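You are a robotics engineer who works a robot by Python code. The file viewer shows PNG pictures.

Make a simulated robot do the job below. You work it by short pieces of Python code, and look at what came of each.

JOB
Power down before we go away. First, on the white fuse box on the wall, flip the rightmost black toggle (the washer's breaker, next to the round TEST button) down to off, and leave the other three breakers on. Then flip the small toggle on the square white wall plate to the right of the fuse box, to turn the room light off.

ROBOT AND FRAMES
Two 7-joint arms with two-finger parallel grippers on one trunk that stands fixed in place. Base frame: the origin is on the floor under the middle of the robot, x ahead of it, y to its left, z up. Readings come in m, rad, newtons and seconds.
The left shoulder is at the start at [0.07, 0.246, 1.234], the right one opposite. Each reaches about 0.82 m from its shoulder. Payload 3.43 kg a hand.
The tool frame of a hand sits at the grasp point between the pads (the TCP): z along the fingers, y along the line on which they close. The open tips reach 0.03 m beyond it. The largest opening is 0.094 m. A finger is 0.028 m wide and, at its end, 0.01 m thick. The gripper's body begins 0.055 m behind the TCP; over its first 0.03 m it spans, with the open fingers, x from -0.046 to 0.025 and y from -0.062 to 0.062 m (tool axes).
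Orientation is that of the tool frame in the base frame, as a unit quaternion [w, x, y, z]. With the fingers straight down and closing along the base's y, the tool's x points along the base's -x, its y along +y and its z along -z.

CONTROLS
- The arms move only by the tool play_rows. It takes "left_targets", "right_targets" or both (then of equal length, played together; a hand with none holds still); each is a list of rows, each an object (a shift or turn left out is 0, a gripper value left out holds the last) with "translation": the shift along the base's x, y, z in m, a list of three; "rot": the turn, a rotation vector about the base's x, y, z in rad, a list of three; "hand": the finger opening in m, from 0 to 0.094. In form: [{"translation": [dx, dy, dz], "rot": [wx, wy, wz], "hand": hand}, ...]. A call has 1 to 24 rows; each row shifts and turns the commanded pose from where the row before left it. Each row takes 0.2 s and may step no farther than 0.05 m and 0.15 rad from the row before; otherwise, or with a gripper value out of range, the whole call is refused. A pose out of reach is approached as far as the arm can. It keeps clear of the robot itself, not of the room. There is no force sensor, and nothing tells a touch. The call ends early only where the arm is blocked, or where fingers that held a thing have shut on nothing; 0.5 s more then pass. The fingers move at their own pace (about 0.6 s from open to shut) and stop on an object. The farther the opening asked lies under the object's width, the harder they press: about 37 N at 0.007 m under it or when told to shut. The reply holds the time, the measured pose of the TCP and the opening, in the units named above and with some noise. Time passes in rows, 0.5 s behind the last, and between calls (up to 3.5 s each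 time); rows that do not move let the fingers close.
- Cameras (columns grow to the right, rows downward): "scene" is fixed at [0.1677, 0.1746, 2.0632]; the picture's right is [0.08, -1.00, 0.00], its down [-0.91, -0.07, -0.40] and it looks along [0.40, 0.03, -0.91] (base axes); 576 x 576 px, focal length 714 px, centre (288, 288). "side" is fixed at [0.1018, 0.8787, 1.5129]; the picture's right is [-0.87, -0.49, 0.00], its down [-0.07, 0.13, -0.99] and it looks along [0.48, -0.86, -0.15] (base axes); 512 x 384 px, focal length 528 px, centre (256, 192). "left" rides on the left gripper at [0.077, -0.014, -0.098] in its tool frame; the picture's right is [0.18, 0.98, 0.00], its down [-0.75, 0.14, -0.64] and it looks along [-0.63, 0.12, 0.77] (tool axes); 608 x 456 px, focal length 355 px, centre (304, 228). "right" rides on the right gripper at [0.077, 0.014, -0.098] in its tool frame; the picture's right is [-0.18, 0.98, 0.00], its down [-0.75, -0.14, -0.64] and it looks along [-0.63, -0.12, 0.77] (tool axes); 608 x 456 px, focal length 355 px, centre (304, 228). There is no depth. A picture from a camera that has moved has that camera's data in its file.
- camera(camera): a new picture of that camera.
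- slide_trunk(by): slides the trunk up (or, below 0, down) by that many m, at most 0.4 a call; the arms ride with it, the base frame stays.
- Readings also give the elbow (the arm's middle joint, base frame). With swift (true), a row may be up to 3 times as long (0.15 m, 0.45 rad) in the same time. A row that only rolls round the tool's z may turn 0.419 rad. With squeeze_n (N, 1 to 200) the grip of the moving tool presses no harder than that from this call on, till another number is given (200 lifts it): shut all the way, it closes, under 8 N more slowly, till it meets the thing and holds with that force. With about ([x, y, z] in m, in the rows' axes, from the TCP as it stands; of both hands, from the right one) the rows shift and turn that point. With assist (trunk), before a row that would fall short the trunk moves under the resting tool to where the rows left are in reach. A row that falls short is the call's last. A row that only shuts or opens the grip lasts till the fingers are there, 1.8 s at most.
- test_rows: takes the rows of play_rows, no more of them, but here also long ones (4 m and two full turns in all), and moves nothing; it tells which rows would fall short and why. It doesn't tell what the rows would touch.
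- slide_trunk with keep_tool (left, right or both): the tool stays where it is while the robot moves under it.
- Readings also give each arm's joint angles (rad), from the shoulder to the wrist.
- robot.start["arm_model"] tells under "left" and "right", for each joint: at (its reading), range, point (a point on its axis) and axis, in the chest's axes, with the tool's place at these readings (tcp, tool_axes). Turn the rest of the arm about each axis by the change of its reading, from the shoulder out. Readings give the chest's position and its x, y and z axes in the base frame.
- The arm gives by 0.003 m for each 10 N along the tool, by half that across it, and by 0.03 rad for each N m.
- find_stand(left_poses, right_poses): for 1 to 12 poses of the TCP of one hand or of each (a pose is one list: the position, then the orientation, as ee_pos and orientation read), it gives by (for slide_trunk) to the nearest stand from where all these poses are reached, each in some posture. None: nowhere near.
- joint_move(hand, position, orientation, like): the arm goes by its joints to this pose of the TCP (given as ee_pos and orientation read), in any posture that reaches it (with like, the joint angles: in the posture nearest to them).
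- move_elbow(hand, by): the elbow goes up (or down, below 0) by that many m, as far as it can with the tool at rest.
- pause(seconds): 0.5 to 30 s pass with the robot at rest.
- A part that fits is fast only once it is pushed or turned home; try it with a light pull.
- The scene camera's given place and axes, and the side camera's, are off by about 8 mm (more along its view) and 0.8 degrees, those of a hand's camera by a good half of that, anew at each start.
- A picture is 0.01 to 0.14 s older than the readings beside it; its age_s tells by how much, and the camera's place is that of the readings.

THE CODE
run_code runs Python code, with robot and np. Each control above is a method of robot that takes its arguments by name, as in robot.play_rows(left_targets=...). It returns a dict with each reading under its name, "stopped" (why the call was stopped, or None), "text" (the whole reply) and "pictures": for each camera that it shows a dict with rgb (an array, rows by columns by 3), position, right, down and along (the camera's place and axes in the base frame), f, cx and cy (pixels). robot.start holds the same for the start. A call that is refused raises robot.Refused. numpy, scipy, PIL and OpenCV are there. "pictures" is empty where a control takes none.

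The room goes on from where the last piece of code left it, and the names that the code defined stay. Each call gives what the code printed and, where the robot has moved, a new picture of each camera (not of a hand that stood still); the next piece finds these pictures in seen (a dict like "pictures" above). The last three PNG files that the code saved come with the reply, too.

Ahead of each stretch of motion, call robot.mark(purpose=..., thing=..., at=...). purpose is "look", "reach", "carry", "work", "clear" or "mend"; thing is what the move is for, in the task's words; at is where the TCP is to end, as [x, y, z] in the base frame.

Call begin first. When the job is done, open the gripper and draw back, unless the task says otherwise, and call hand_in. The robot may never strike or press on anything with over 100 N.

Request:
begin()

```text
The code runs in /workdir/runs/start0.
time_s: 0.0
left_ee_pos: [0.3778, 0.4494, 1.4687]
left_orientation: [-0.001, 0.0, 1.0, 0.0]
left_width: 0.0942
left_joint angles: [2.96, -0.038, -0.775, 1.108, 1.141, -2.491, 0.272]
left_elbow: [0.1426, 0.2554, 1.5153]
right_ee_pos: [0.3589, -0.0038, 1.4953]
right_orientation: [0.001, 0.0, 1.0, 0.001]
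right_width: 0.0939
right_joint angles: [2.915, -0.068, 0.857, 0.902, 1.059, -2.759, 1.99]
right_elbow: [0.1552, -0.2016, 1.5112]
trunk travel left (down, up): [-0.814, 0.026]
chest position: [-0.0002, 0.0007, 1.2337]
chest axes: [[1.0, 0.0, -0.0001], [0.0, 1.0, -0.0001], [0.0001, 0.0001, 1.0]]
at 0 s; pictures: scene, right, left, side
```

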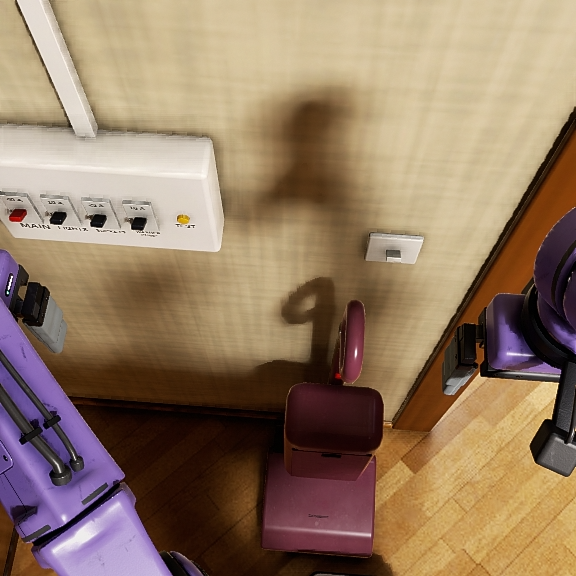

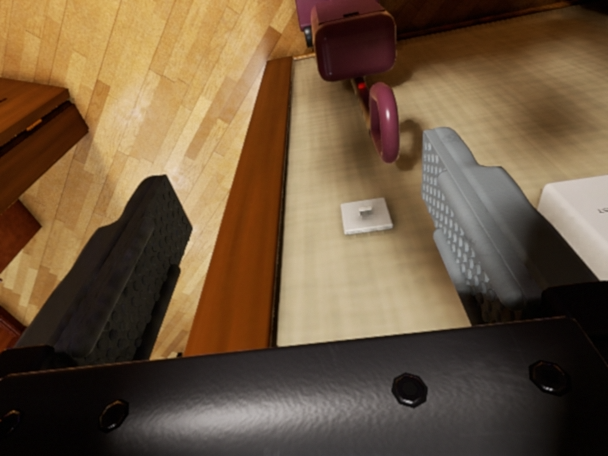

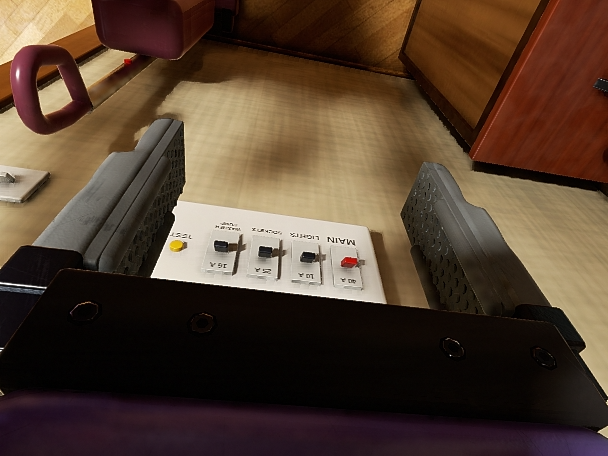

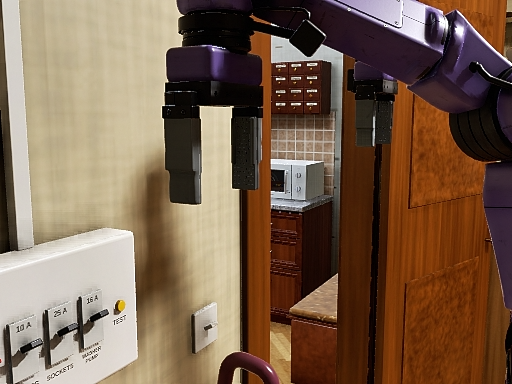

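```python
from PIL import Image
import cv2
S=robot.start
print(S.keys())
P=S['pictures']
for k,v in P.items():
    print(k,{a:(b if a!='rgb' else b.shape) for a,b in v.items()})
print(S['arm_model'])
def crop(p,box,s,name):
    im=Image.fromarray(p['rgb']).crop(box); im=im.resize((im.width*s,im.height*s),Image.BICUBIC); im.save(name)
crop(P['scene'],(0,160,240,270),5,'a.png')
crop(P['left'],(160,190,400,310),5,'b.png')
crop(P['side'],(0,260,240,384),5,'c.png')
```

```text
dict_keys(['stopped', 'text', 'time_s', 'left_ee_pos', 'left_orientation', 'left_width', 'left_joint angles', 'left_elbow', 'right_ee_pos', 'right_orientation', 'right_width', 'right_joint angles', 'right_elbow', 'trunk travel left (down, up)', 'chest position', 'chest axes', 'pictures', 'arm_model'])
scene {'position': array([0.1677, 0.1746, 2.0632]), 'right': array([ 0.0778, -0.997 ,  0.    ]), 'down': array([-0.9118, -0.0712, -0.4045]), 'along': array([ 0.4033,  0.0315, -0.9145]), 'f': 714.0, 'cx': 288.0, 'cy': 288.0, 'age_s': 0.095, 'rgb': (576, 576, 3)}
right {'position': array([0.2833, 0.0107, 1.5933]), 'right': array([0.1854, 0.9827, 0.0011]), 'down': array([ 0.7522, -0.1427,  0.6433]), 'along': array([ 0.6323, -0.1185, -0.7656]), 'f': 354.6, 'cx': 304.0, 'cy': 228.0, 'age_s': 0.046, 'rgb': (456, 608, 3)}
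left {'position': array([0.3006, 0.4362, 1.5667]), 'right': array([-0.1847,  0.9827,  0.001 ]), 'down': array([0.7525, 0.1408, 0.6434]), 'along': array([ 0.6322,  0.1196, -0.7655]), 'f': 354.6, 'cx': 304.0, 'cy': 228.0, 'age_s': 0.027, 'rgb': (456, 608, 3)}
side {'position': array([0.1018, 0.8787, 1.5129]), 'right': array([-0.8733, -0.4871,  0.    ]), 'down': array([-0.0725,  0.13  , -0.9889]), 'along': array([ 0.4817, -0.8636, -0.1488]), 'f': 527.5, 'cx': 256.0, 'cy': 192.0, 'age_s': 0.073, 'rgb': (384, 512, 3)}
{'left': {'at': [2.96008, -0.03822, -0.77475, 1.10776, 1.14145, -2.49093, 0.2714], 'range': [[-1.15192, 2.96706], [-0.40143, 2.56563], [-2.56563, 2.56563], [0.03491, 2.51327], [-2.86234, 2.86234], [-2.86234, 2.86234], [-3.00197, 3.00197]], 'point': [[0.0699, 0.1769, 0.0001], [0.0699, 0.2461, 0.0001], [0.0855, 0.2428, 0.0855], [0.1431, 0.2557, 0.2816], [0.2149, 0.3106, 0.3462], [0.3772, 0.4489, 0.4252], [0.3772, 0.449, 0.3702]], 'axis': [[0.0, -1.0, -0.0001], [-0.9836, 0.0, 0.1804], [-0.1803, 0.0383, -0.9829], [-0.6831, 0.7141, 0.1532], [-0.7137, -0.6083, -0.3472], [-0.2326, -0.8345, 0.4996], [-0.0005, -0.0006, 1.0]], 'slides': [False, False, False, False, False, False, False], 'tcp': [0.3773, 0.449, 0.2352], 'tool_axes': [[-1.0, 0.0002, -0.0005], [0.0002, 1.0, 0.0005], [0.0005, 0.0006, -1.0]]}, 'right': {'at': [2.91453, -0.06824, 0.85678, 0.90251, 1.05976, -2.75954, 1.98968], 'range': [[-1.15192, 2.96706], [-0.40143, 2.56563], [-2.56563, 2.56563], [0.03491, 2.51327], [-2.86234, 2.86234], [-2.86234, 2.86234], [-3.00197, 3.00197]], 'point': [[0.0699, -0.1772, 0.0001], [0.0699, -0.2464, 0.0], [0.0894, -0.2405, 0.0845], [0.1535, -0.2044, 0.2756], [0.2147, -0.1488, 0.3498], [0.3582, -0.0046, 0.4515], [0.3582, -0.0045, 0.3965]], 'axis': [[0.0, -1.0, -0.0001], [0.9744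, 0.0, -0.225], [0.2245, 0.0681, 0.9721], [-0.7464, 0.6534, 0.1266], [0.6309, 0.634, 0.4473], [0.7918, 0.3528, -0.4986], [0.0015, 0.0012, -1.0]], 'slides': [False, False, False, False, False, False, False], 'tcp': [0.3584, -0.0044, 0.2615], 'tool_axes': [[-1.0, 0.0, -0.0014], [0.0, 1.0, 0.0012], [0.0015, 0.0012, -1.0]]}}
at 0 s; pictures: a.png, b.png, c.png
```

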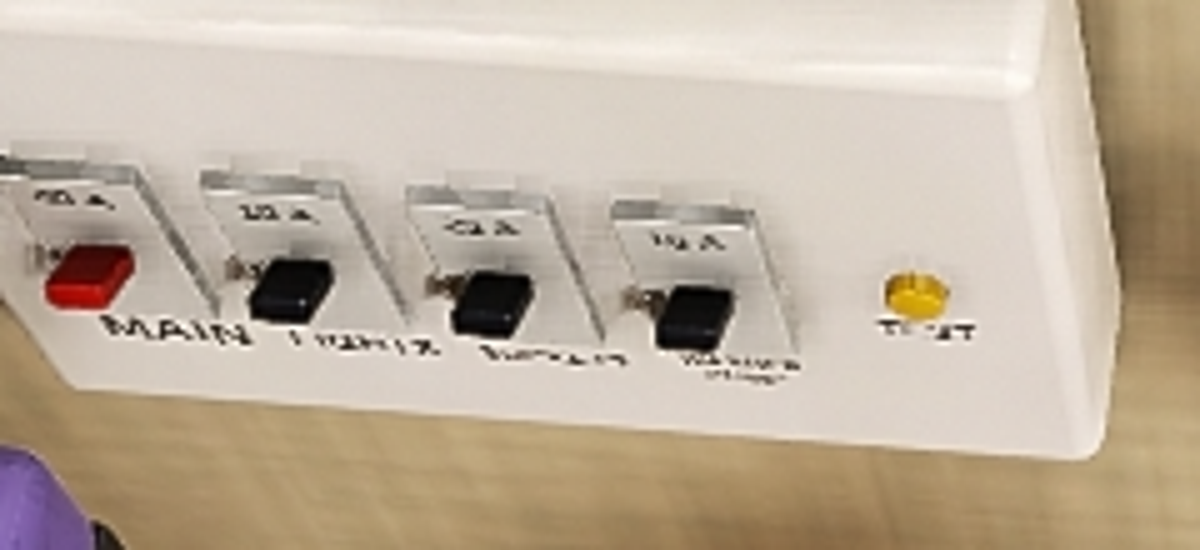

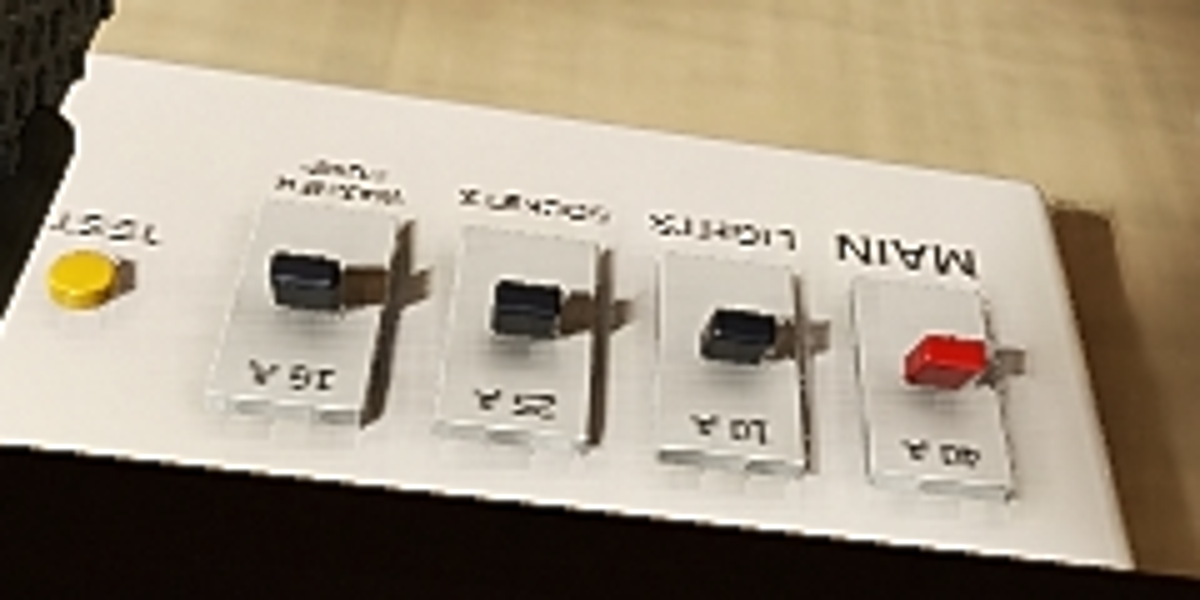

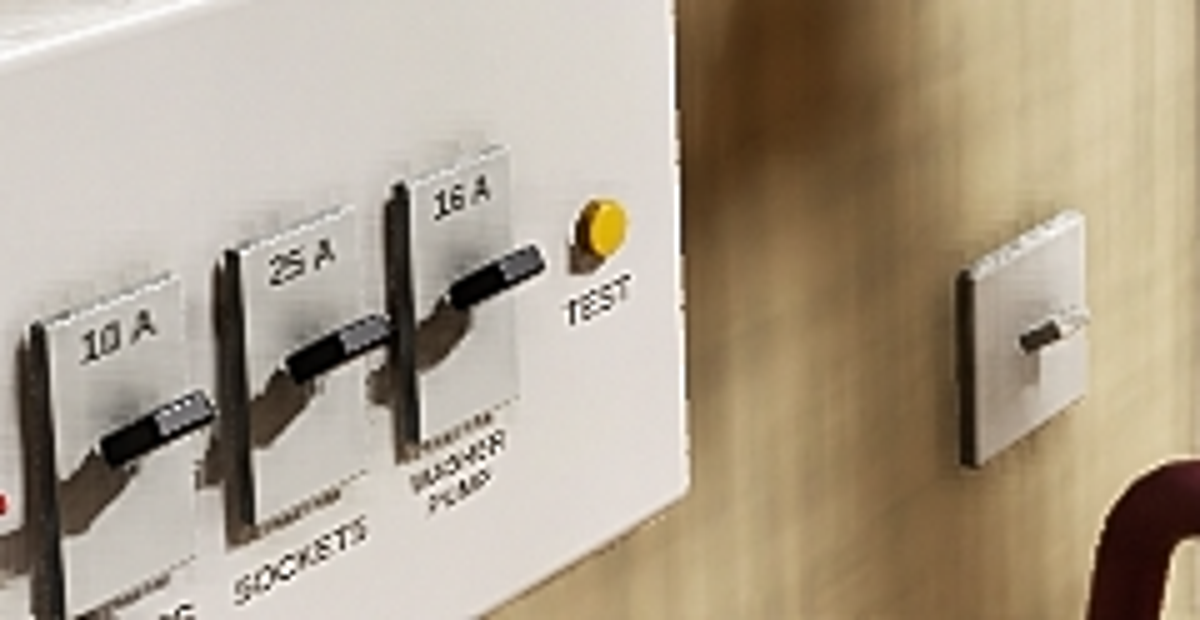

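```python
def ray(p,uv):
    d=p['along']+p['right']*(uv[0]-p['cx'])/p['f']+p['down']*(uv[1]-p['cy'])/p['f']
    return np.array(p['position']),d/np.linalg.norm(d)
def proj(p,X):
    d=np.array(X)-p['position']; z=d@p['along']
    return np.array([p['cx']+p['f']*(d@p['right'])/z,p['cy']+p['f']*(d@p['down'])/z])
def tri(obs):
    A=np.zeros((3,3));b=np.zeros(3)
    for p,uv in obs:
        o,d=ray(p,uv);M=np.eye(3)-np.outer(d,d);A+=M;b+=M@o
    X=np.linalg.solve(A,b)
    return X,[np.round(proj(p,X)-uv,1) for p,uv in obs]
np.set_printoptions(precision=4,suppress=True)
sc=lambda x,y:(x/5,160+y/5)
lf=lambda x,y:(160+x/5,190+y/5)
sd=lambda x,y:(x/5,260+y/5)
pts={'test':[sc(917,297),lf(80,278),sd(606,227)],
'wash':[sc(688,334),lf(303,267),sd(523,262)],
'sock':[sc(485,322),lf(525,296),sd(366,333)],
'light':[sc(281,309),lf(745,325),sd(187,411)],
'plate_tl':[sc(613,218),lf(362,410),sd(409,181)],
'plate_tr':[sc(757,225),lf(208,398),sd(508,147)],
'plate_br':[sc(797,352),lf(264,204),sd(520,400)],
}
for k,v in pts.items():
    print(k,tri(list(zip([P['scene'],P['left'],P['side']],v))))
crop(P['scene'],(350,215,440,280),10,'a.png')
crop(P['right'],(325,185,415,250),10,'b.png')
im=Image.new('RGB',(1300,700))
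im.paste(Image.fromarray(P['left']['rgb']).crop((0,150,70,220)).resize((700,700),Image.BICUBIC),(0,0))
im.paste(Image.fromarray(P['side']['rgb']).crop((175,290,235,360)).resize((600,700),Image.BICUBIC),(700,0))
im.save('c.png')
```

```text
test (array([0.6182, 0.3432, 1.2449]), [array([ 3. , -1.5]), array([ 5.7, -2.2]), array([ 1.3, -2.5])])
wash (array([0.5956, 0.3977, 1.2564]), [array([ 3.2, -0.8]), array([ 5.1, -1.1]), array([ 1.1, -1.9])])
sock (array([0.5957, 0.4503, 1.2559]), [array([ 3.5, -1.1]), array([ 4.9, -1.2]), array([ 1.1, -1.8])])
light (array([0.595 , 0.5033, 1.2565]), [array([ 3.4, -1. ]), array([ 4.3, -1.2]), array([ 0.7, -1.6])])
plate_tl (array([0.6154, 0.416 , 1.2804]), [array([ 2.8, -1.5]), array([ 4.8, -1.5]), array([ 1.5, -1.7])])
plate_tr (array([0.6173, 0.3801, 1.2793]), [array([ 2.5, -1.8]), array([ 4.7, -2.6]), array([ 1.2, -2.2])])
plate_br (array([0.6184, 0.3804, 1.2079]), [array([ 3.4, -1. ]), array([ 5.1, -2.5]), array([ 0.3, -2.9])])
at 0 s; pictures: a.png, b.png, c.png
```

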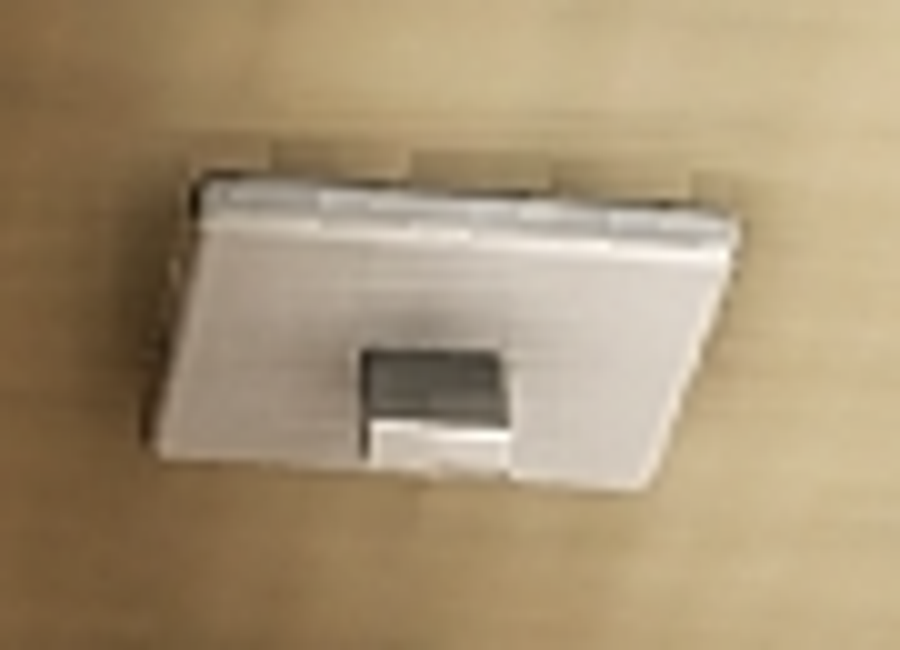

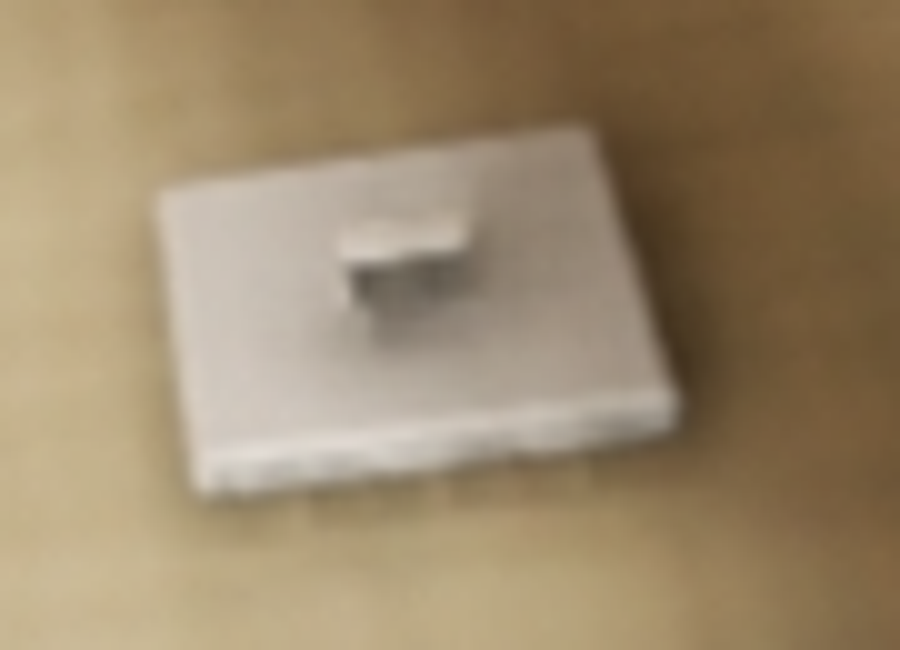

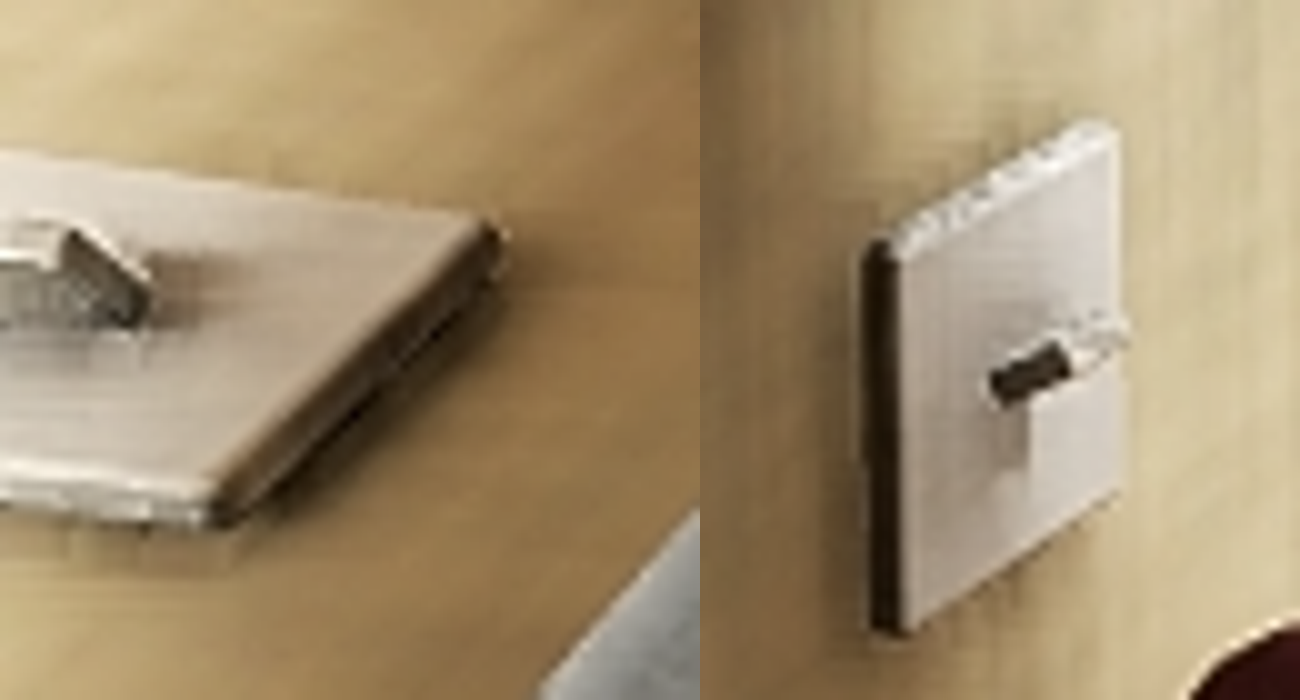

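```python
from scipy.optimize import least_squares
from scipy.spatial.transform import Rotation as R
sc2=lambda x,y:(350+x/10,215+y/10)
rt2=lambda x,y:(325+x/10,185+y/10)
lf2=lambda x,y:(x/10,150+y/10)
sd2=lambda x,y:(175+(x-700)/10,290+y/10)
OBS={k:[('scene',P['scene'],v[0]),('left',P['left'],v[1]),('side',P['side'],v[2])] for k,v in pts.items()}
def add(k,**kw):
    OBS.setdefault(k,[])
    for c,uv in kw.items(): OBS[k].append((c,P[c],uv))
add('w_tl',scene=sc2(205,219),right=rt2(672,392),left=lf2(208,485),side=sd2(902,259))
add('w_tr',scene=sc2(730,254),right=rt2(196,455),side=sd2(1118,133))
add('w_bl',scene=sc2(158,455),right=rt2(591,124),left=lf2(477,215),side=sd2(908,630))
add('w_br',scene=sc2(646,490),right=rt2(158,192),side=sd2(1124,488))
add('w_tipL',scene=sc2(372,443),right=rt2(469,228),left=lf2(65,248),side=sd2(1068,358))
add('w_tipR',scene=sc2(510,451),right=rt2(340,243),side=sd2(1126,326))
add('vac_red',scene=(338,376.5),right=(362.5,87),left=(128,61.5))
def adj(p,e):
    M=np.array([p['right'],p['down'],p['along']]).T
    q=dict(p); q['position']=p['position']+M@e[:3]
    M2=M@R.from_rotvec(e[3:]).as_matrix()
    q['right'],q['down'],q['along']=M2.T
    return q
cams=['scene','side','left','right']
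def bundle(OBS,extra=None,verbose=True):
    keys=list(OBS)
    X0=np.array([tri([(p,uv) for c,p,uv in OBS[k]])[0] for k in keys])
    sig={'scene':[.005,.005,.008]+[.009]*3,'side':[.005,.005,.008]+[.009]*3,'left':[.003,.003,.004]+[.005]*3,'right':[.003,.003,.004]+[.005]*3}
    def res(v):
        E={c:v[6*i:6*i+6] for i,c in enumerate(cams)}
        X=dict(zip(keys,v[24:].reshape(-1,3)))
        r=[E[c]/sig[c] for c in cams]
        for k in keys:
            for c,p,uv in OBS[k]:
                r.append((proj(adj(p,E[c]),X[k])-uv)/0.6)
        if extra: r+=extra(E,X)
        return np.concatenate(r)
    o=least_squares(res,np.r_[np.zeros(24),X0.ravel()],x_scale=0.005)
    E={c:o.x[6*i:6*i+6] for i,c in enumerate(cams)}
    X=dict(zip(keys,o.x[24:].reshape(-1,3)))
    sd_=np.sqrt(np.diag(np.linalg.inv(o.jac.T@o.jac)))[24:].reshape(-1,3)
    if verbose:
        print('cost',o.cost)
        for c in cams: print(c,E[c])
        for k,s in zip(keys,sd_): print(k,X[k],s,np.round([np.linalg.norm(proj(adj(p,E[c]),X[k])-uv) for c,p,uv in OBS[k]],1))
    return E,X
E,X=bundle(OBS)
Q={c:adj(P[c],E[c]) for c in cams}
print('vac top',tri([(Q['scene'],(356,330)),(Q['right'],(390,135)),(Q['left'],(24,95)),(Q['side'],(250,360))]))
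print('vac near',tri([(Q['scene'],(351,378)),(Q['right'],(381,88))]))
```

```text
cost 13.658843498059015
scene [-0.0008  0.0029 -0.0034  0.0085  0.0084 -0.0094]
side [-0.0004 -0.0003  0.0052  0.0083  0.0027  0.0011]
left [ 0.0008  0.0018 -0.0002  0.0027  0.0047  0.0028]
right [-0.0007 -0.0011  0.0014  0.0023 -0.0007 -0.0007]
test [0.6185 0.3406 1.2493] [0.0041 0.0027 0.0043] [0.2 0.3 0.2]
wash [0.5952 0.3952 1.2609] [0.0039 0.0028 0.0041] [0.5 0.6 0.3]
sock [0.5947 0.4476 1.2608] [0.004  0.0029 0.0041] [0.2 0.3 0.2]
light [0.5934 0.5003 1.2617] [0.004  0.0031 0.0041] [0.1 0.1 0. ]
plate_tl [0.6147 0.4136 1.2849] [0.0041 0.0028 0.004 ] [0.3 0.3 0.6]
plate_tr [0.617  0.3778 1.2836] [0.0041 0.0027 0.004 ] [0.7 0.7 0.1]
plate_br [0.6183 0.3777 1.2128] [0.0042 0.0028 0.0045] [0.5 0.6 1.1]
w_tl [0.6766 0.0847 1.1355] [0.0051 0.0033 0.0058] [0.3 0.3 0.3 0.4]
w_tr [0.678  0.0063 1.1346] [0.0054 0.0037 0.0062] [0.6 0.6 0.3]
w_bl [0.6757 0.0838 1.0601] [0.0052 0.0034 0.0065] [0.4 0.5 0.3 0.3]
w_br [0.6775 0.0057 1.0584] [0.0055 0.0039 0.0069] [0.2 0.3 0.1]
w_tipL [0.6565 0.0562 1.1091] [0.005  0.0034 0.0061] [0.5 0.4 0.  0.3]
w_tipR [0.6572 0.0349 1.1078] [0.0052 0.0035 0.0063] [0.1 0.1 0.1]
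vac_red [0.593  0.0961 0.7149] [0.0057 0.0041 0.0125] [0.5 0.2 0.4]
vac top (array([0.5459, 0.0958, 1.0792]), [array([-0.7,  2.6]), array([-0. ,  0.6]), array([0.2, 4.4]), array([1.4, 0.9])])
vac near (array([0.4939, 0.0945, 1.0184]), [array([-0.2,  0.7]), array([-0.1,  0.8])])
at 0 s; pictures: none, as the robot has not moved
```

```python
def onplane(p,uv,ax,val):
    o,d=ray(p,uv);return o+d*(val-o[ax])/d[ax]
for uv in [(11,70),(14,100),(25,125),(42,134),(70,125),(91,108),(82,70),(65,47),(35,44),(18,52)]:
    print(uv,onplane(Q['left'],uv,1,0.096))
for uv in [(219,380),(222,362),(237,351),(255,356),(272,366),(279,380)]:
    print(uv,onplane(Q['side'],uv,1,0.096))
for uv in [(347,330),(365,330),(343,375),(360,375)]:
    print(uv,onplane(Q['scene'],uv,2,1.06))
print('door frame',onplane(Q['scene'],(470,290),0,0.686),onplane(Q['right'],(283,220),0,0.686))
crop(P['side'],(150,0,340,215),5,'a.png')
crop(P['scene'],(430,200,576,490),4,'b.png')
crop(P['side'],(340,50,410,160),8,'c.png')
```

```text
(11, 70) [0.5048 0.096  1.0864]
(14, 100) [0.5395 0.096  1.0986]
(25, 125) [0.5769 0.096  1.0937]
(42, 134) [0.6041 0.096  1.065 ]
(70, 125) [0.6234 0.096  0.9895]
(91, 108) [0.6243 0.096  0.9111]
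(82, 70) [0.5541 0.096  0.9159]
(65, 47) [0.5085 0.096  0.9524]
(35, 44) [0.4879 0.096  1.0244]
(18, 52) [0.4888 0.096  1.0633]
(219, 380) [0.6155 0.096  1.0251]
(222, 362) [0.6085 0.096  1.0625]
(237, 351) [0.5758 0.096  1.0913]
(255, 356) [0.5383 0.096  1.0903]
(272, 366) [0.5042 0.096  1.0796]
(279, 380) [0.4903 0.096  1.0569]
(347, 330) [0.5565 0.107  1.06  ]
(365, 330) [0.5589 0.0799 1.06  ]
(343, 375) [0.4855 0.1094 1.06  ]
(360, 375) [0.4876 0.0845 1.06  ]
door frame [ 0.686  -0.1047  0.9614] [ 0.686  -0.1062  1.069 ]
at 0 s; pictures: a.png, b.png, c.png
```

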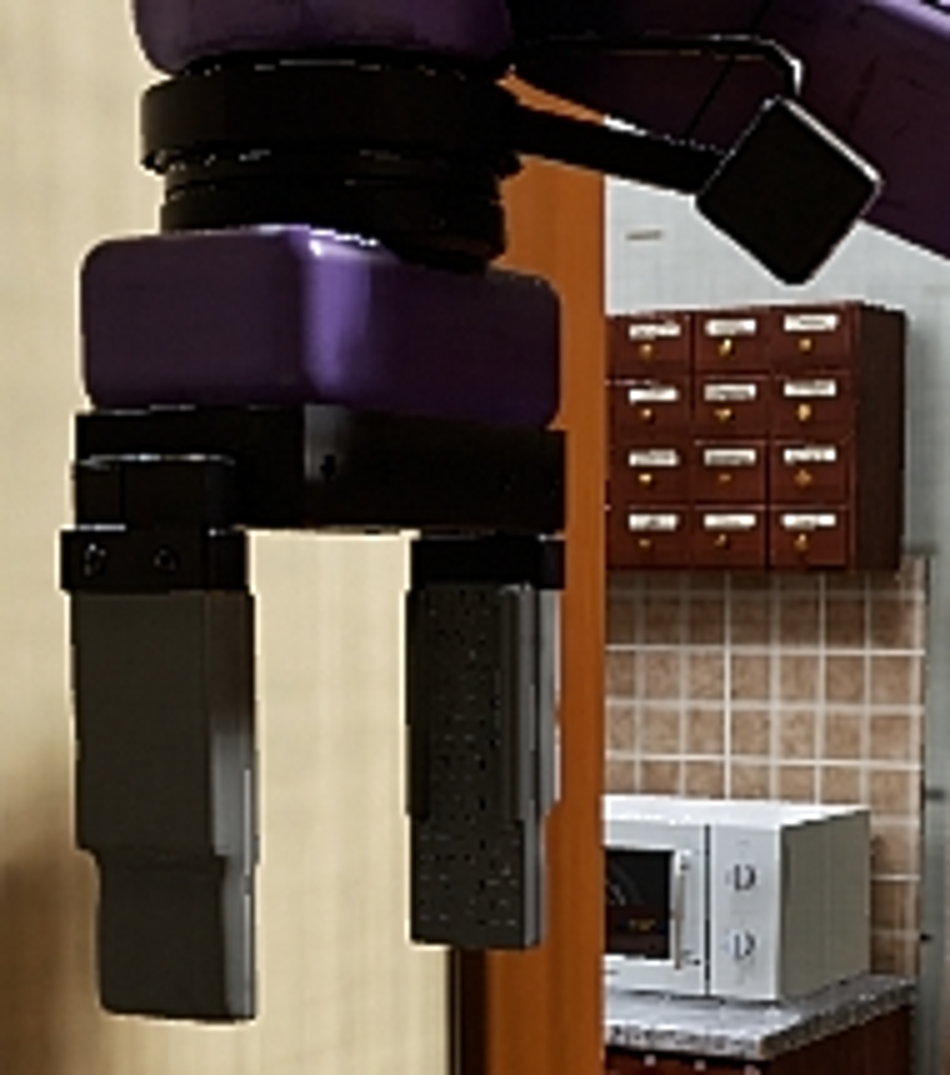

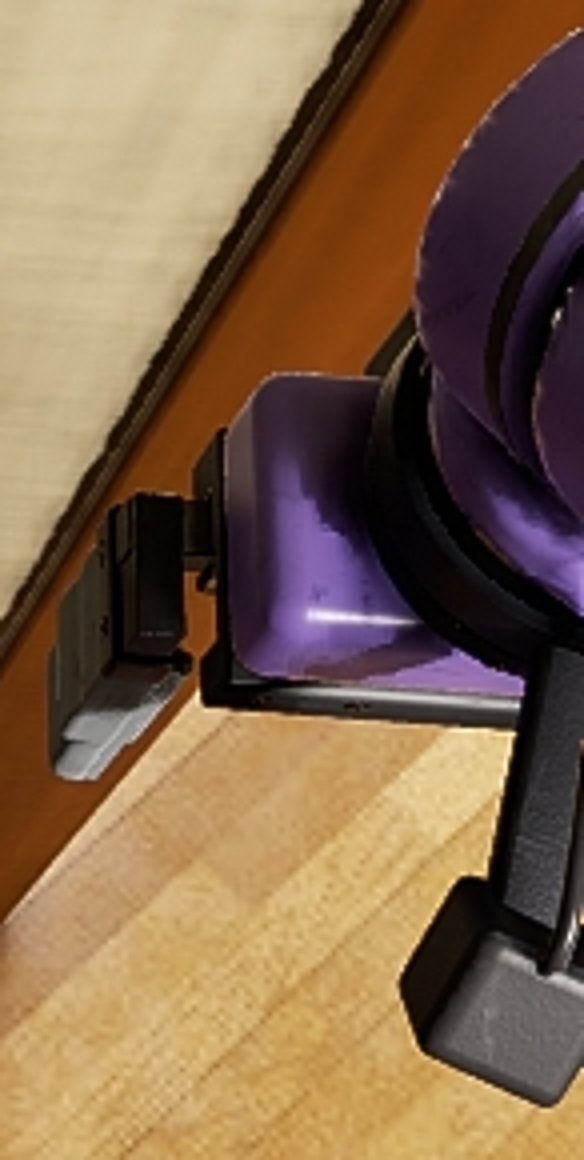

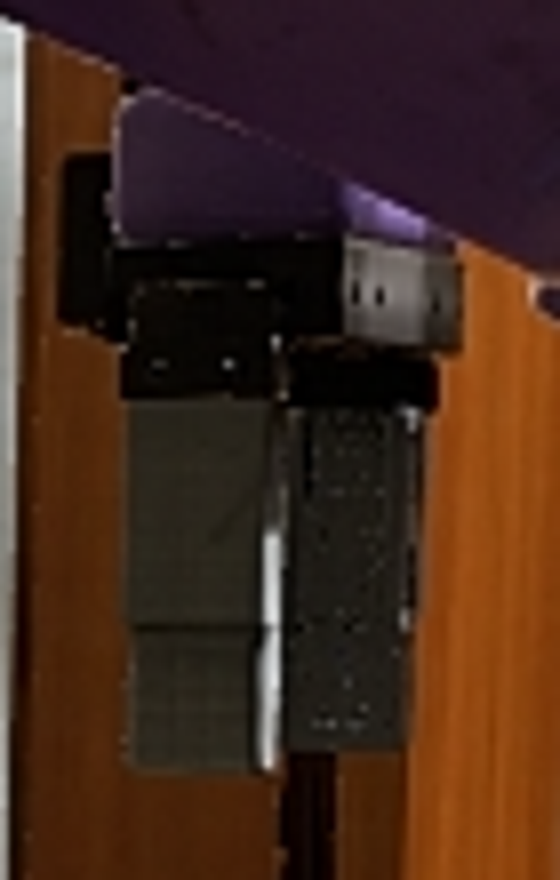

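```python
def q2R(q): return R.from_quat([q[1],q[2],q[3],q[0]])
def R2q(r): x=r.as_quat(); return [x[3],x[0],x[1],x[2]]
Rdown=q2R([0,0,1,0])
def ori(pitch,yaw,roll=0):
    return R.from_euler('z',yaw,degrees=True)*R.from_euler('y',-(90-pitch),degrees=True)*Rdown*R.from_euler('z',roll,degrees=True)
def longrow(p0,r0,p1,r1): return {'translation':(np.array(p1)-p0).tolist(),'rot':(r1*r0.inv()).as_rotvec().tolist()}
for pit,yaw in [(10,0),(15,0),(10,10),(20,0)]:
    r=robot.test_rows(left_targets=[longrow(S['left_ee_pos'],q2R(S['left_orientation']),[0.52,0.395,1.30],ori(pit,yaw)),{'translation':[0.06,0,-0.01]},{'translation':[0,0,-0.035]},{'translation':[-0.1,0,0]}])
    print('L',pit,yaw,r['text'])
for pit,yaw in [(10,25),(15,20),(15,25),(20,20)]:
    r=robot.test_rows(right_targets=[longrow(S['right_ee_pos'],q2R(S['right_orientation']),[0.55,0.0,1.17],ori(pit,yaw)),{'translation':[0.09,0.033,-0.03]},{'translation':[0,0,-0.035]},{'translation':[-0.1,-0.04,0]}])
    print('R',pit,yaw,r['text'])
```

```text
L 10 0 left hand would fall short: row 1, 2, 3, 4 (row 1: the arm would meet the robot's body; short by 0.148 m and 0.908 rad; another posture of the arm reaches the last pose; with assist the robot looks for a place from which the rows are in reach)
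L 15 0 left hand would fall short: row 1, 2, 3, 4 (row 1: the arm would meet the robot's body; short by 0.142 m and 0.82 rad; another posture of the arm reaches the last pose; with assist the robot looks for a place from which the rows are in reach)
L 10 10 left hand would fall short: row 1, 2, 3, 4 (row 1: the arm would meet the robot's body; short by 0.156 m and 0.96 rad; another posture of the arm reaches the last pose; with assist the robot looks for a place from which the rows are in reach)
L 20 0 left hand would fall short: row 1, 2, 3, 4 (row 1: the arm would meet the robot's body; short by 0.136 m and 0.733 rad; another posture of the arm reaches the last pose; with assist the robot looks for a place from which the rows are in reach)
R 10 25 every row is in reach
R 15 20 every row is in reach
R 15 25 every row is in reach
R 20 20 every row is in reach
at 0 s; pictures: scene, side
```

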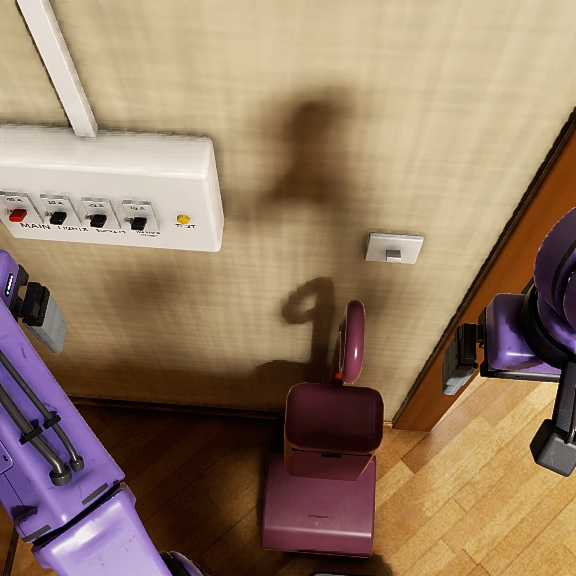

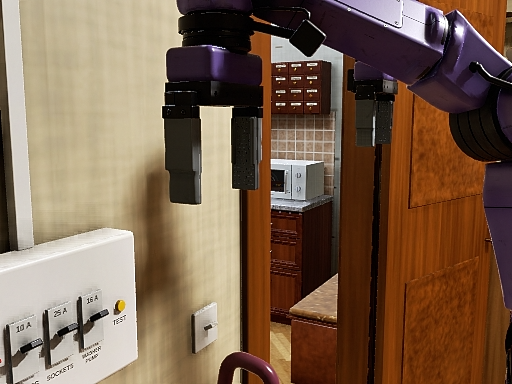

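```python
def fk(side,q,chest=np.array([0,0,1.2337])):
    m=S['arm_model'][side]; T=np.eye(4); pts=[]
    for i in range(7):
        p=np.array(m['point'][i]);a=np.array(m['axis'][i]);a/=np.linalg.norm(a)
        pts.append(T[:3,:3]@p+T[:3,3]+chest)
        Rm=R.from_rotvec(a*(q[i]-m['at'][i])).as_matrix();Ti=np.eye(4);Ti[:3,:3]=Rm;Ti[:3,3]=p-Rm@p;T=T@Ti
    return T[:3,:3]@m['tcp']+T[:3,3]+chest, T[:3,:3]@np.array(m['tool_axes']).T, np.array(pts)
for pit,yaw,roll in [(12,-10,0),(12,-20,0),(12,-30,0),(12,0,90),(12,0,-90),(12,-15,90),(12,-15,-90)]:
    o=ori(pit,yaw,roll); z=o.apply([0,0,1]); tip=np.array([0.61,0.395,1.285])
    r=robot.test_rows(left_targets=[longrow(S['left_ee_pos'],q2R(S['left_orientation']),tip-0.09*z,o),{'translation':(0.06*z).tolist()},{'translation':[0,0,-0.035]},{'translation':(-0.1*z).tolist()}])
    print('L',pit,yaw,roll,r['text'])
for pit,yaw,roll in [(12,0,0),(12,10,0),(12,20,0),(12,30,0)]:
    o=ori(pit,yaw,roll); z=o.apply([0,0,1]); tip=np.array([0.61,0.395,1.285])
    r=robot.test_rows(right_targets=[longrow(S['right_ee_pos'],q2R(S['right_orientation']),tip-0.09*z,o),{'translation':(0.06*z).tolist()},{'translation':[0,0,-0.035]},{'translation':(-0.1*z).tolist()}])
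    print('R',pit,yaw,roll,r['text'])
```

```text
L 12 -10 0 left hand would fall short: row 1, 2 (row 1: the arm would meet the robot's body; short by 0.109 m and 0.663 rad; another posture of the arm reaches the last pose; with assist the robot looks for a place from which the rows are in reach)
L 12 -20 0 every row is in reach
L 12 -30 0 every row is in reach
L 12 0 90 left hand would fall short: row 1, 2, 3, 4 (row 1: the arm would meet the robot's body; short by 0.175 m and 1.536 rad; another posture of the arm reaches the last pose; with assist the robot looks for a place from which the rows are in reach)
L 12 0 -90 left hand would fall short: row 4 (row 4: the arm would meet the robot's body; short by 0.006 m and 0.0 rad; another posture of the arm reaches the last pose; with assist the robot looks for a place from which the rows are in reach)
L 12 -15 90 left hand would fall short: row 1, 2, 3, 4 (row 1: the arm would meet the robot's body; short by 0.168 m and 1.623 rad; another posture of the arm reaches the last pose; with assist the robot looks for a place from which the rows are in reach)
L 12 -15 -90 every row is in reach
R 12 0 0 right hand would fall short: row 1, 2, 3, 4 (row 1: the arm would meet the robot's body; short by 0.293 m and 0.855 rad; no clear posture reaches the last pose from here; with assist the robot looks for a place from which the rows are in reach)
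R 12 10 0 right hand would fall short: row 1, 2, 3, 4 (row 1: the arm would meet the robot's body; short by 0.25 m and 0.733 rad; no clear posture reaches the last pose from here; with assist the robot looks for a place from which the rows are in reach)
R 12 20 0 right hand would fall short: row 1, 2, 3, 4 (row 1: the arm would meet the robot's body; short by 0.202 m and 0.628 rad; no clear posture reaches the last pose from here; it does with the tool turned by [0.105, 0.035, 0.506] rad about the base axes; with assist the robot looks for a place from which the rows are in reach)
R 12 30 0 right hand would fall short: row 1, 2, 3, 4 (row 1: the arm would meet the robot's body; short by 0.157 m and 0.524 rad; no clear posture reaches the last pose from here; it does with the tool turned by [0.052, 0.035, 0.262] rad about the base axes; with assist the robot looks for a place from which the rows are in reach)
at 0 s; pictures: scene, side
```

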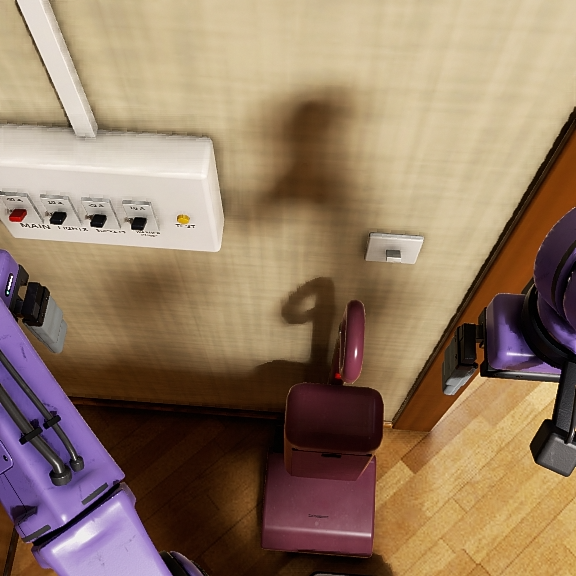

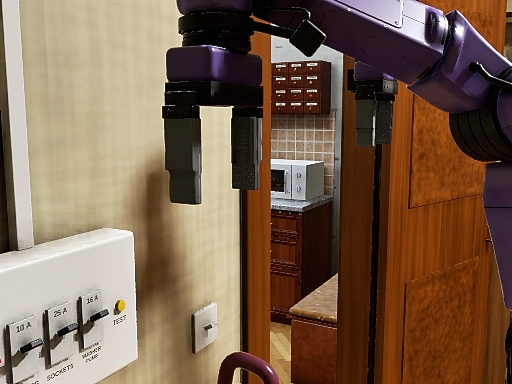

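```python
def ease(n,ramp=3):
    w=np.minimum(1,np.minimum(np.arange(1,n+1),np.arange(n,0,-1))/(ramp+0.0)); return w/w.sum()
def rows_to(p0,r0,p1,r1,n,hand=None,ramp=3):
    d=np.array(p1)-np.array(p0); rv=(r1*r0.inv()).as_rotvec(); out=[]
    for w in ease(n,ramp):
        row={'translation':(d*w).tolist(),'rot':(rv*w).tolist()}
        if hand is not None: row['hand']=hand
        assert np.linalg.norm(d*w)<0.05 and np.linalg.norm(rv*w)<0.15
        out.append(row)
    return out
def sim(side,q,rows):
    q=np.array(q,float);p,Rm,_=fk(side,q);r=R.from_matrix(Rm);rg=np.array(S['arm_model'][side]['range'])
    for row in rows:
        p=p+row.get('translation',[0,0,0]);r=R.from_rotvec(row.get('rot',[0,0,0]))*r;q0=q.copy()
        def f(x):
            a,b,_=fk(side,x);return np.r_[(a-p)*100,(R.from_matrix(b)*r.inv()).as_rotvec()*30,(x-q0)*0.3]
        q=least_squares(f,np.clip(q,rg[:,0]+1e-4,rg[:,1]-1e-4),bounds=(rg[:,0],rg[:,1])).x
        pts=fk(side,q)[2];print(np.round(q,2),pts[3].round(2),pts[5].round(2))
oL=ori(10,-21); zL=oL.apply([0,0,1])
tipL=np.array([0.604,0.395,1.289])
preL=tipL-(0.03+0.045)*zL
rowsL=rows_to(S['left_ee_pos'],q2R(S['left_orientation']),preL,oL,14,hand=0.0)
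print(preL,robot.test_rows(left_targets=rowsL+[{'translation':(0.045*zL).tolist()},{'translation':[0,0,-0.035]},{'translation':(-0.1*zL).tolist()}])['text'])
sim('left',S['left_joint angles'],rowsL)
print('left cabinet',onplane(Q['left'],(472,165),0,0.686))
```

```text
[0.535  0.4215 1.302 ] every row is in reach
[ 2.97 -0.05 -0.79  1.14  1.12 -2.41  0.2 ] [0.14 0.25 1.52] [0.37 0.45 1.65]
[ 2.97 -0.09 -0.84  1.21  1.12 -2.27  0.06] [0.14 0.24 1.52] [0.37 0.45 1.64]
[ 2.97 -0.15 -0.89  1.32  1.15 -2.09 -0.12] [0.14 0.23 1.52] [0.36 0.45 1.63]
[ 2.97 -0.19 -0.93  1.42  1.19 -1.94 -0.28] [0.14 0.22 1.52] [0.35 0.46 1.61]
[ 2.97 -0.22 -0.95  1.52  1.26 -1.8  -0.44] [0.14 0.21 1.51] [0.35 0.46 1.58]
[ 2.97 -0.24 -0.96  1.62  1.33 -1.68 -0.59] [0.14 0.2  1.51] [0.34 0.46 1.56]
[ 2.97 -0.25 -0.95  1.71  1.42 -1.57 -0.75] [0.14 0.2  1.51] [0.34 0.47 1.53]
[ 2.97 -0.24 -0.94  1.79  1.53 -1.48 -0.91] [0.14 0.2  1.51] [0.34 0.47 1.5 ]
[ 2.97 -0.22 -0.91  1.86  1.64 -1.4  -1.08] [0.14 0.21 1.51] [0.34 0.47 1.47]
[ 2.97 -0.17 -0.87  1.91  1.77 -1.35 -1.27] [0.14 0.22 1.52] [0.34 0.48 1.44]
[ 2.96 -0.11 -0.83  1.96  1.91 -1.32 -1.45] [0.14 0.24 1.52] [0.34 0.48 1.4 ]
[ 2.94 -0.03 -0.78  1.98  2.05 -1.33 -1.63] [0.15 0.26 1.51] [0.35 0.49 1.37]
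[ 2.92  0.03 -0.75  1.99  2.15 -1.35 -1.75] [0.16 0.27 1.51] [0.36 0.49 1.35]
[ 2.91  0.06 -0.73  1.99  2.19 -1.36 -1.8 ] [0.16 0.28 1.51] [0.36 0.49 1.33]
left cabinet [0.686  0.97   0.7396]
at 0 s; pictures: scene, side
```

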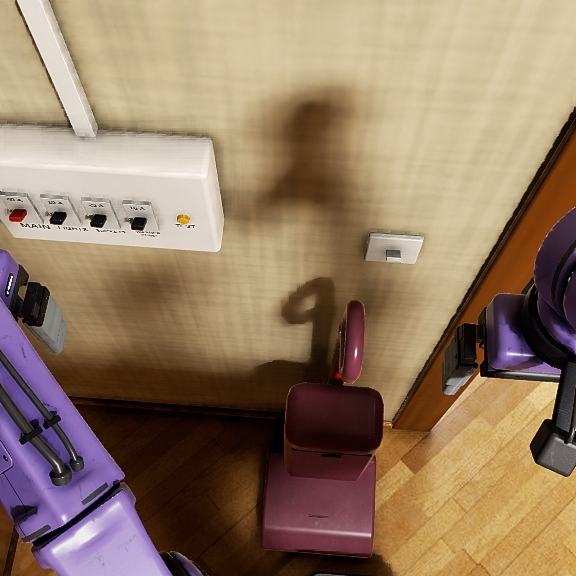

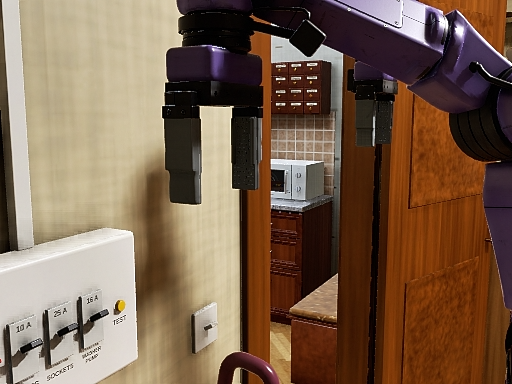

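```python
robot.mark(purpose="reach",thing="rightmost black toggle (the washer's breaker)",at=preL.tolist())
r1=robot.play_rows(left_targets=rowsL)
print(r1['text'])
```

```text
time_s: 3.4
left_ee_pos: [0.5338, 0.4217, 1.3024]
left_orientation: [0.634, 0.138, 0.752, -0.116]
left_width: 0.0
left_joint angles: [2.8, -0.051, -0.813, 1.997, 2.349, -1.527, -1.705]
left_elbow: [0.1855, 0.2534, 1.4996]
right_ee_pos: [0.3591, -0.0035, 1.4952]
right_orientation: [0.001, 0.0, 1.0, 0.001]
right_width: 0.0939
right_joint angles: [2.915, -0.068, 0.857, 0.902, 1.058, -2.758, 1.988]
right_elbow: [0.1552, -0.2016, 1.5112]
left joints allow a turn about the tool's z of: [1.571, -4.712]
trunk travel left (down, up): [-0.814, 0.026]
chest position: [-0.0002, 0.0007, 1.2339]
chest axes: [[1.0, 0.0, -0.0001], [0.0, 1.0, -0.0002], [0.0001, 0.0002, 1.0]]
at 3 s; pictures: scene, left, side
```

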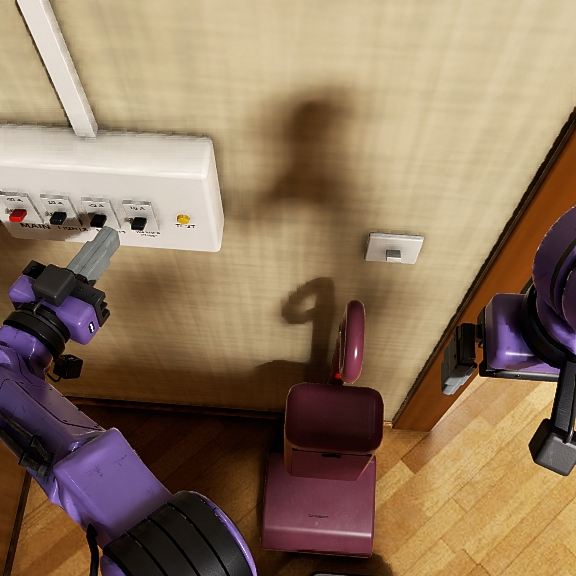

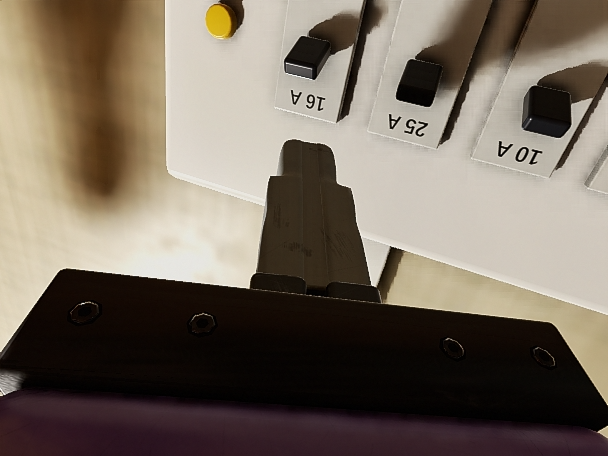

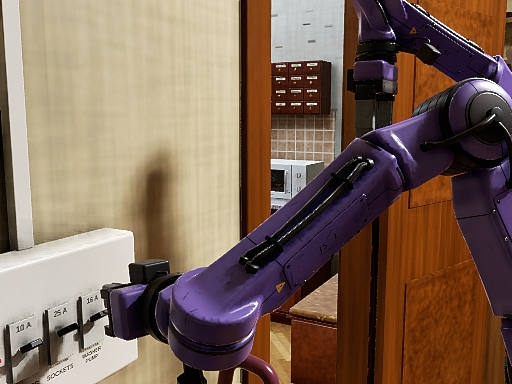

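```python
P1=dict(seen)
def overlay(p,box,s,name,pts=(),col=(0,255,0)):
    im=np.array(Image.fromarray(p['rgb']).crop(box).resize(((box[2]-box[0])*s,(box[3]-box[1])*s),Image.BICUBIC))
    for x in pts:
        u=(proj(p,x)-box[:2])*s; cv2.circle(im,(int(u[0]),int(u[1])),3,col,-1)
    Image.fromarray(im).save(name)
def tipc(pos,r): return [np.array(pos)+r.apply([a,b,0.03]) for a in(-.014,.014) for b in (-.01,0,.01)]
tc=tipc(r1['left_ee_pos'],q2R(r1['left_orientation']))
allp=list(X.values())+tc
overlay(adj(P1['left'],E['left']),(190,0,590,200),3,'a.png',allp)
overlay(adj(P1['scene'],E['scene']),(60,185,200,290),8,'b.png',allp)
overlay(adj(P1['left'],E['left']),(260,20,370,165),7,'c.png',allp)
```

```text
at 3 s; pictures: a.png, b.png, c.png
```

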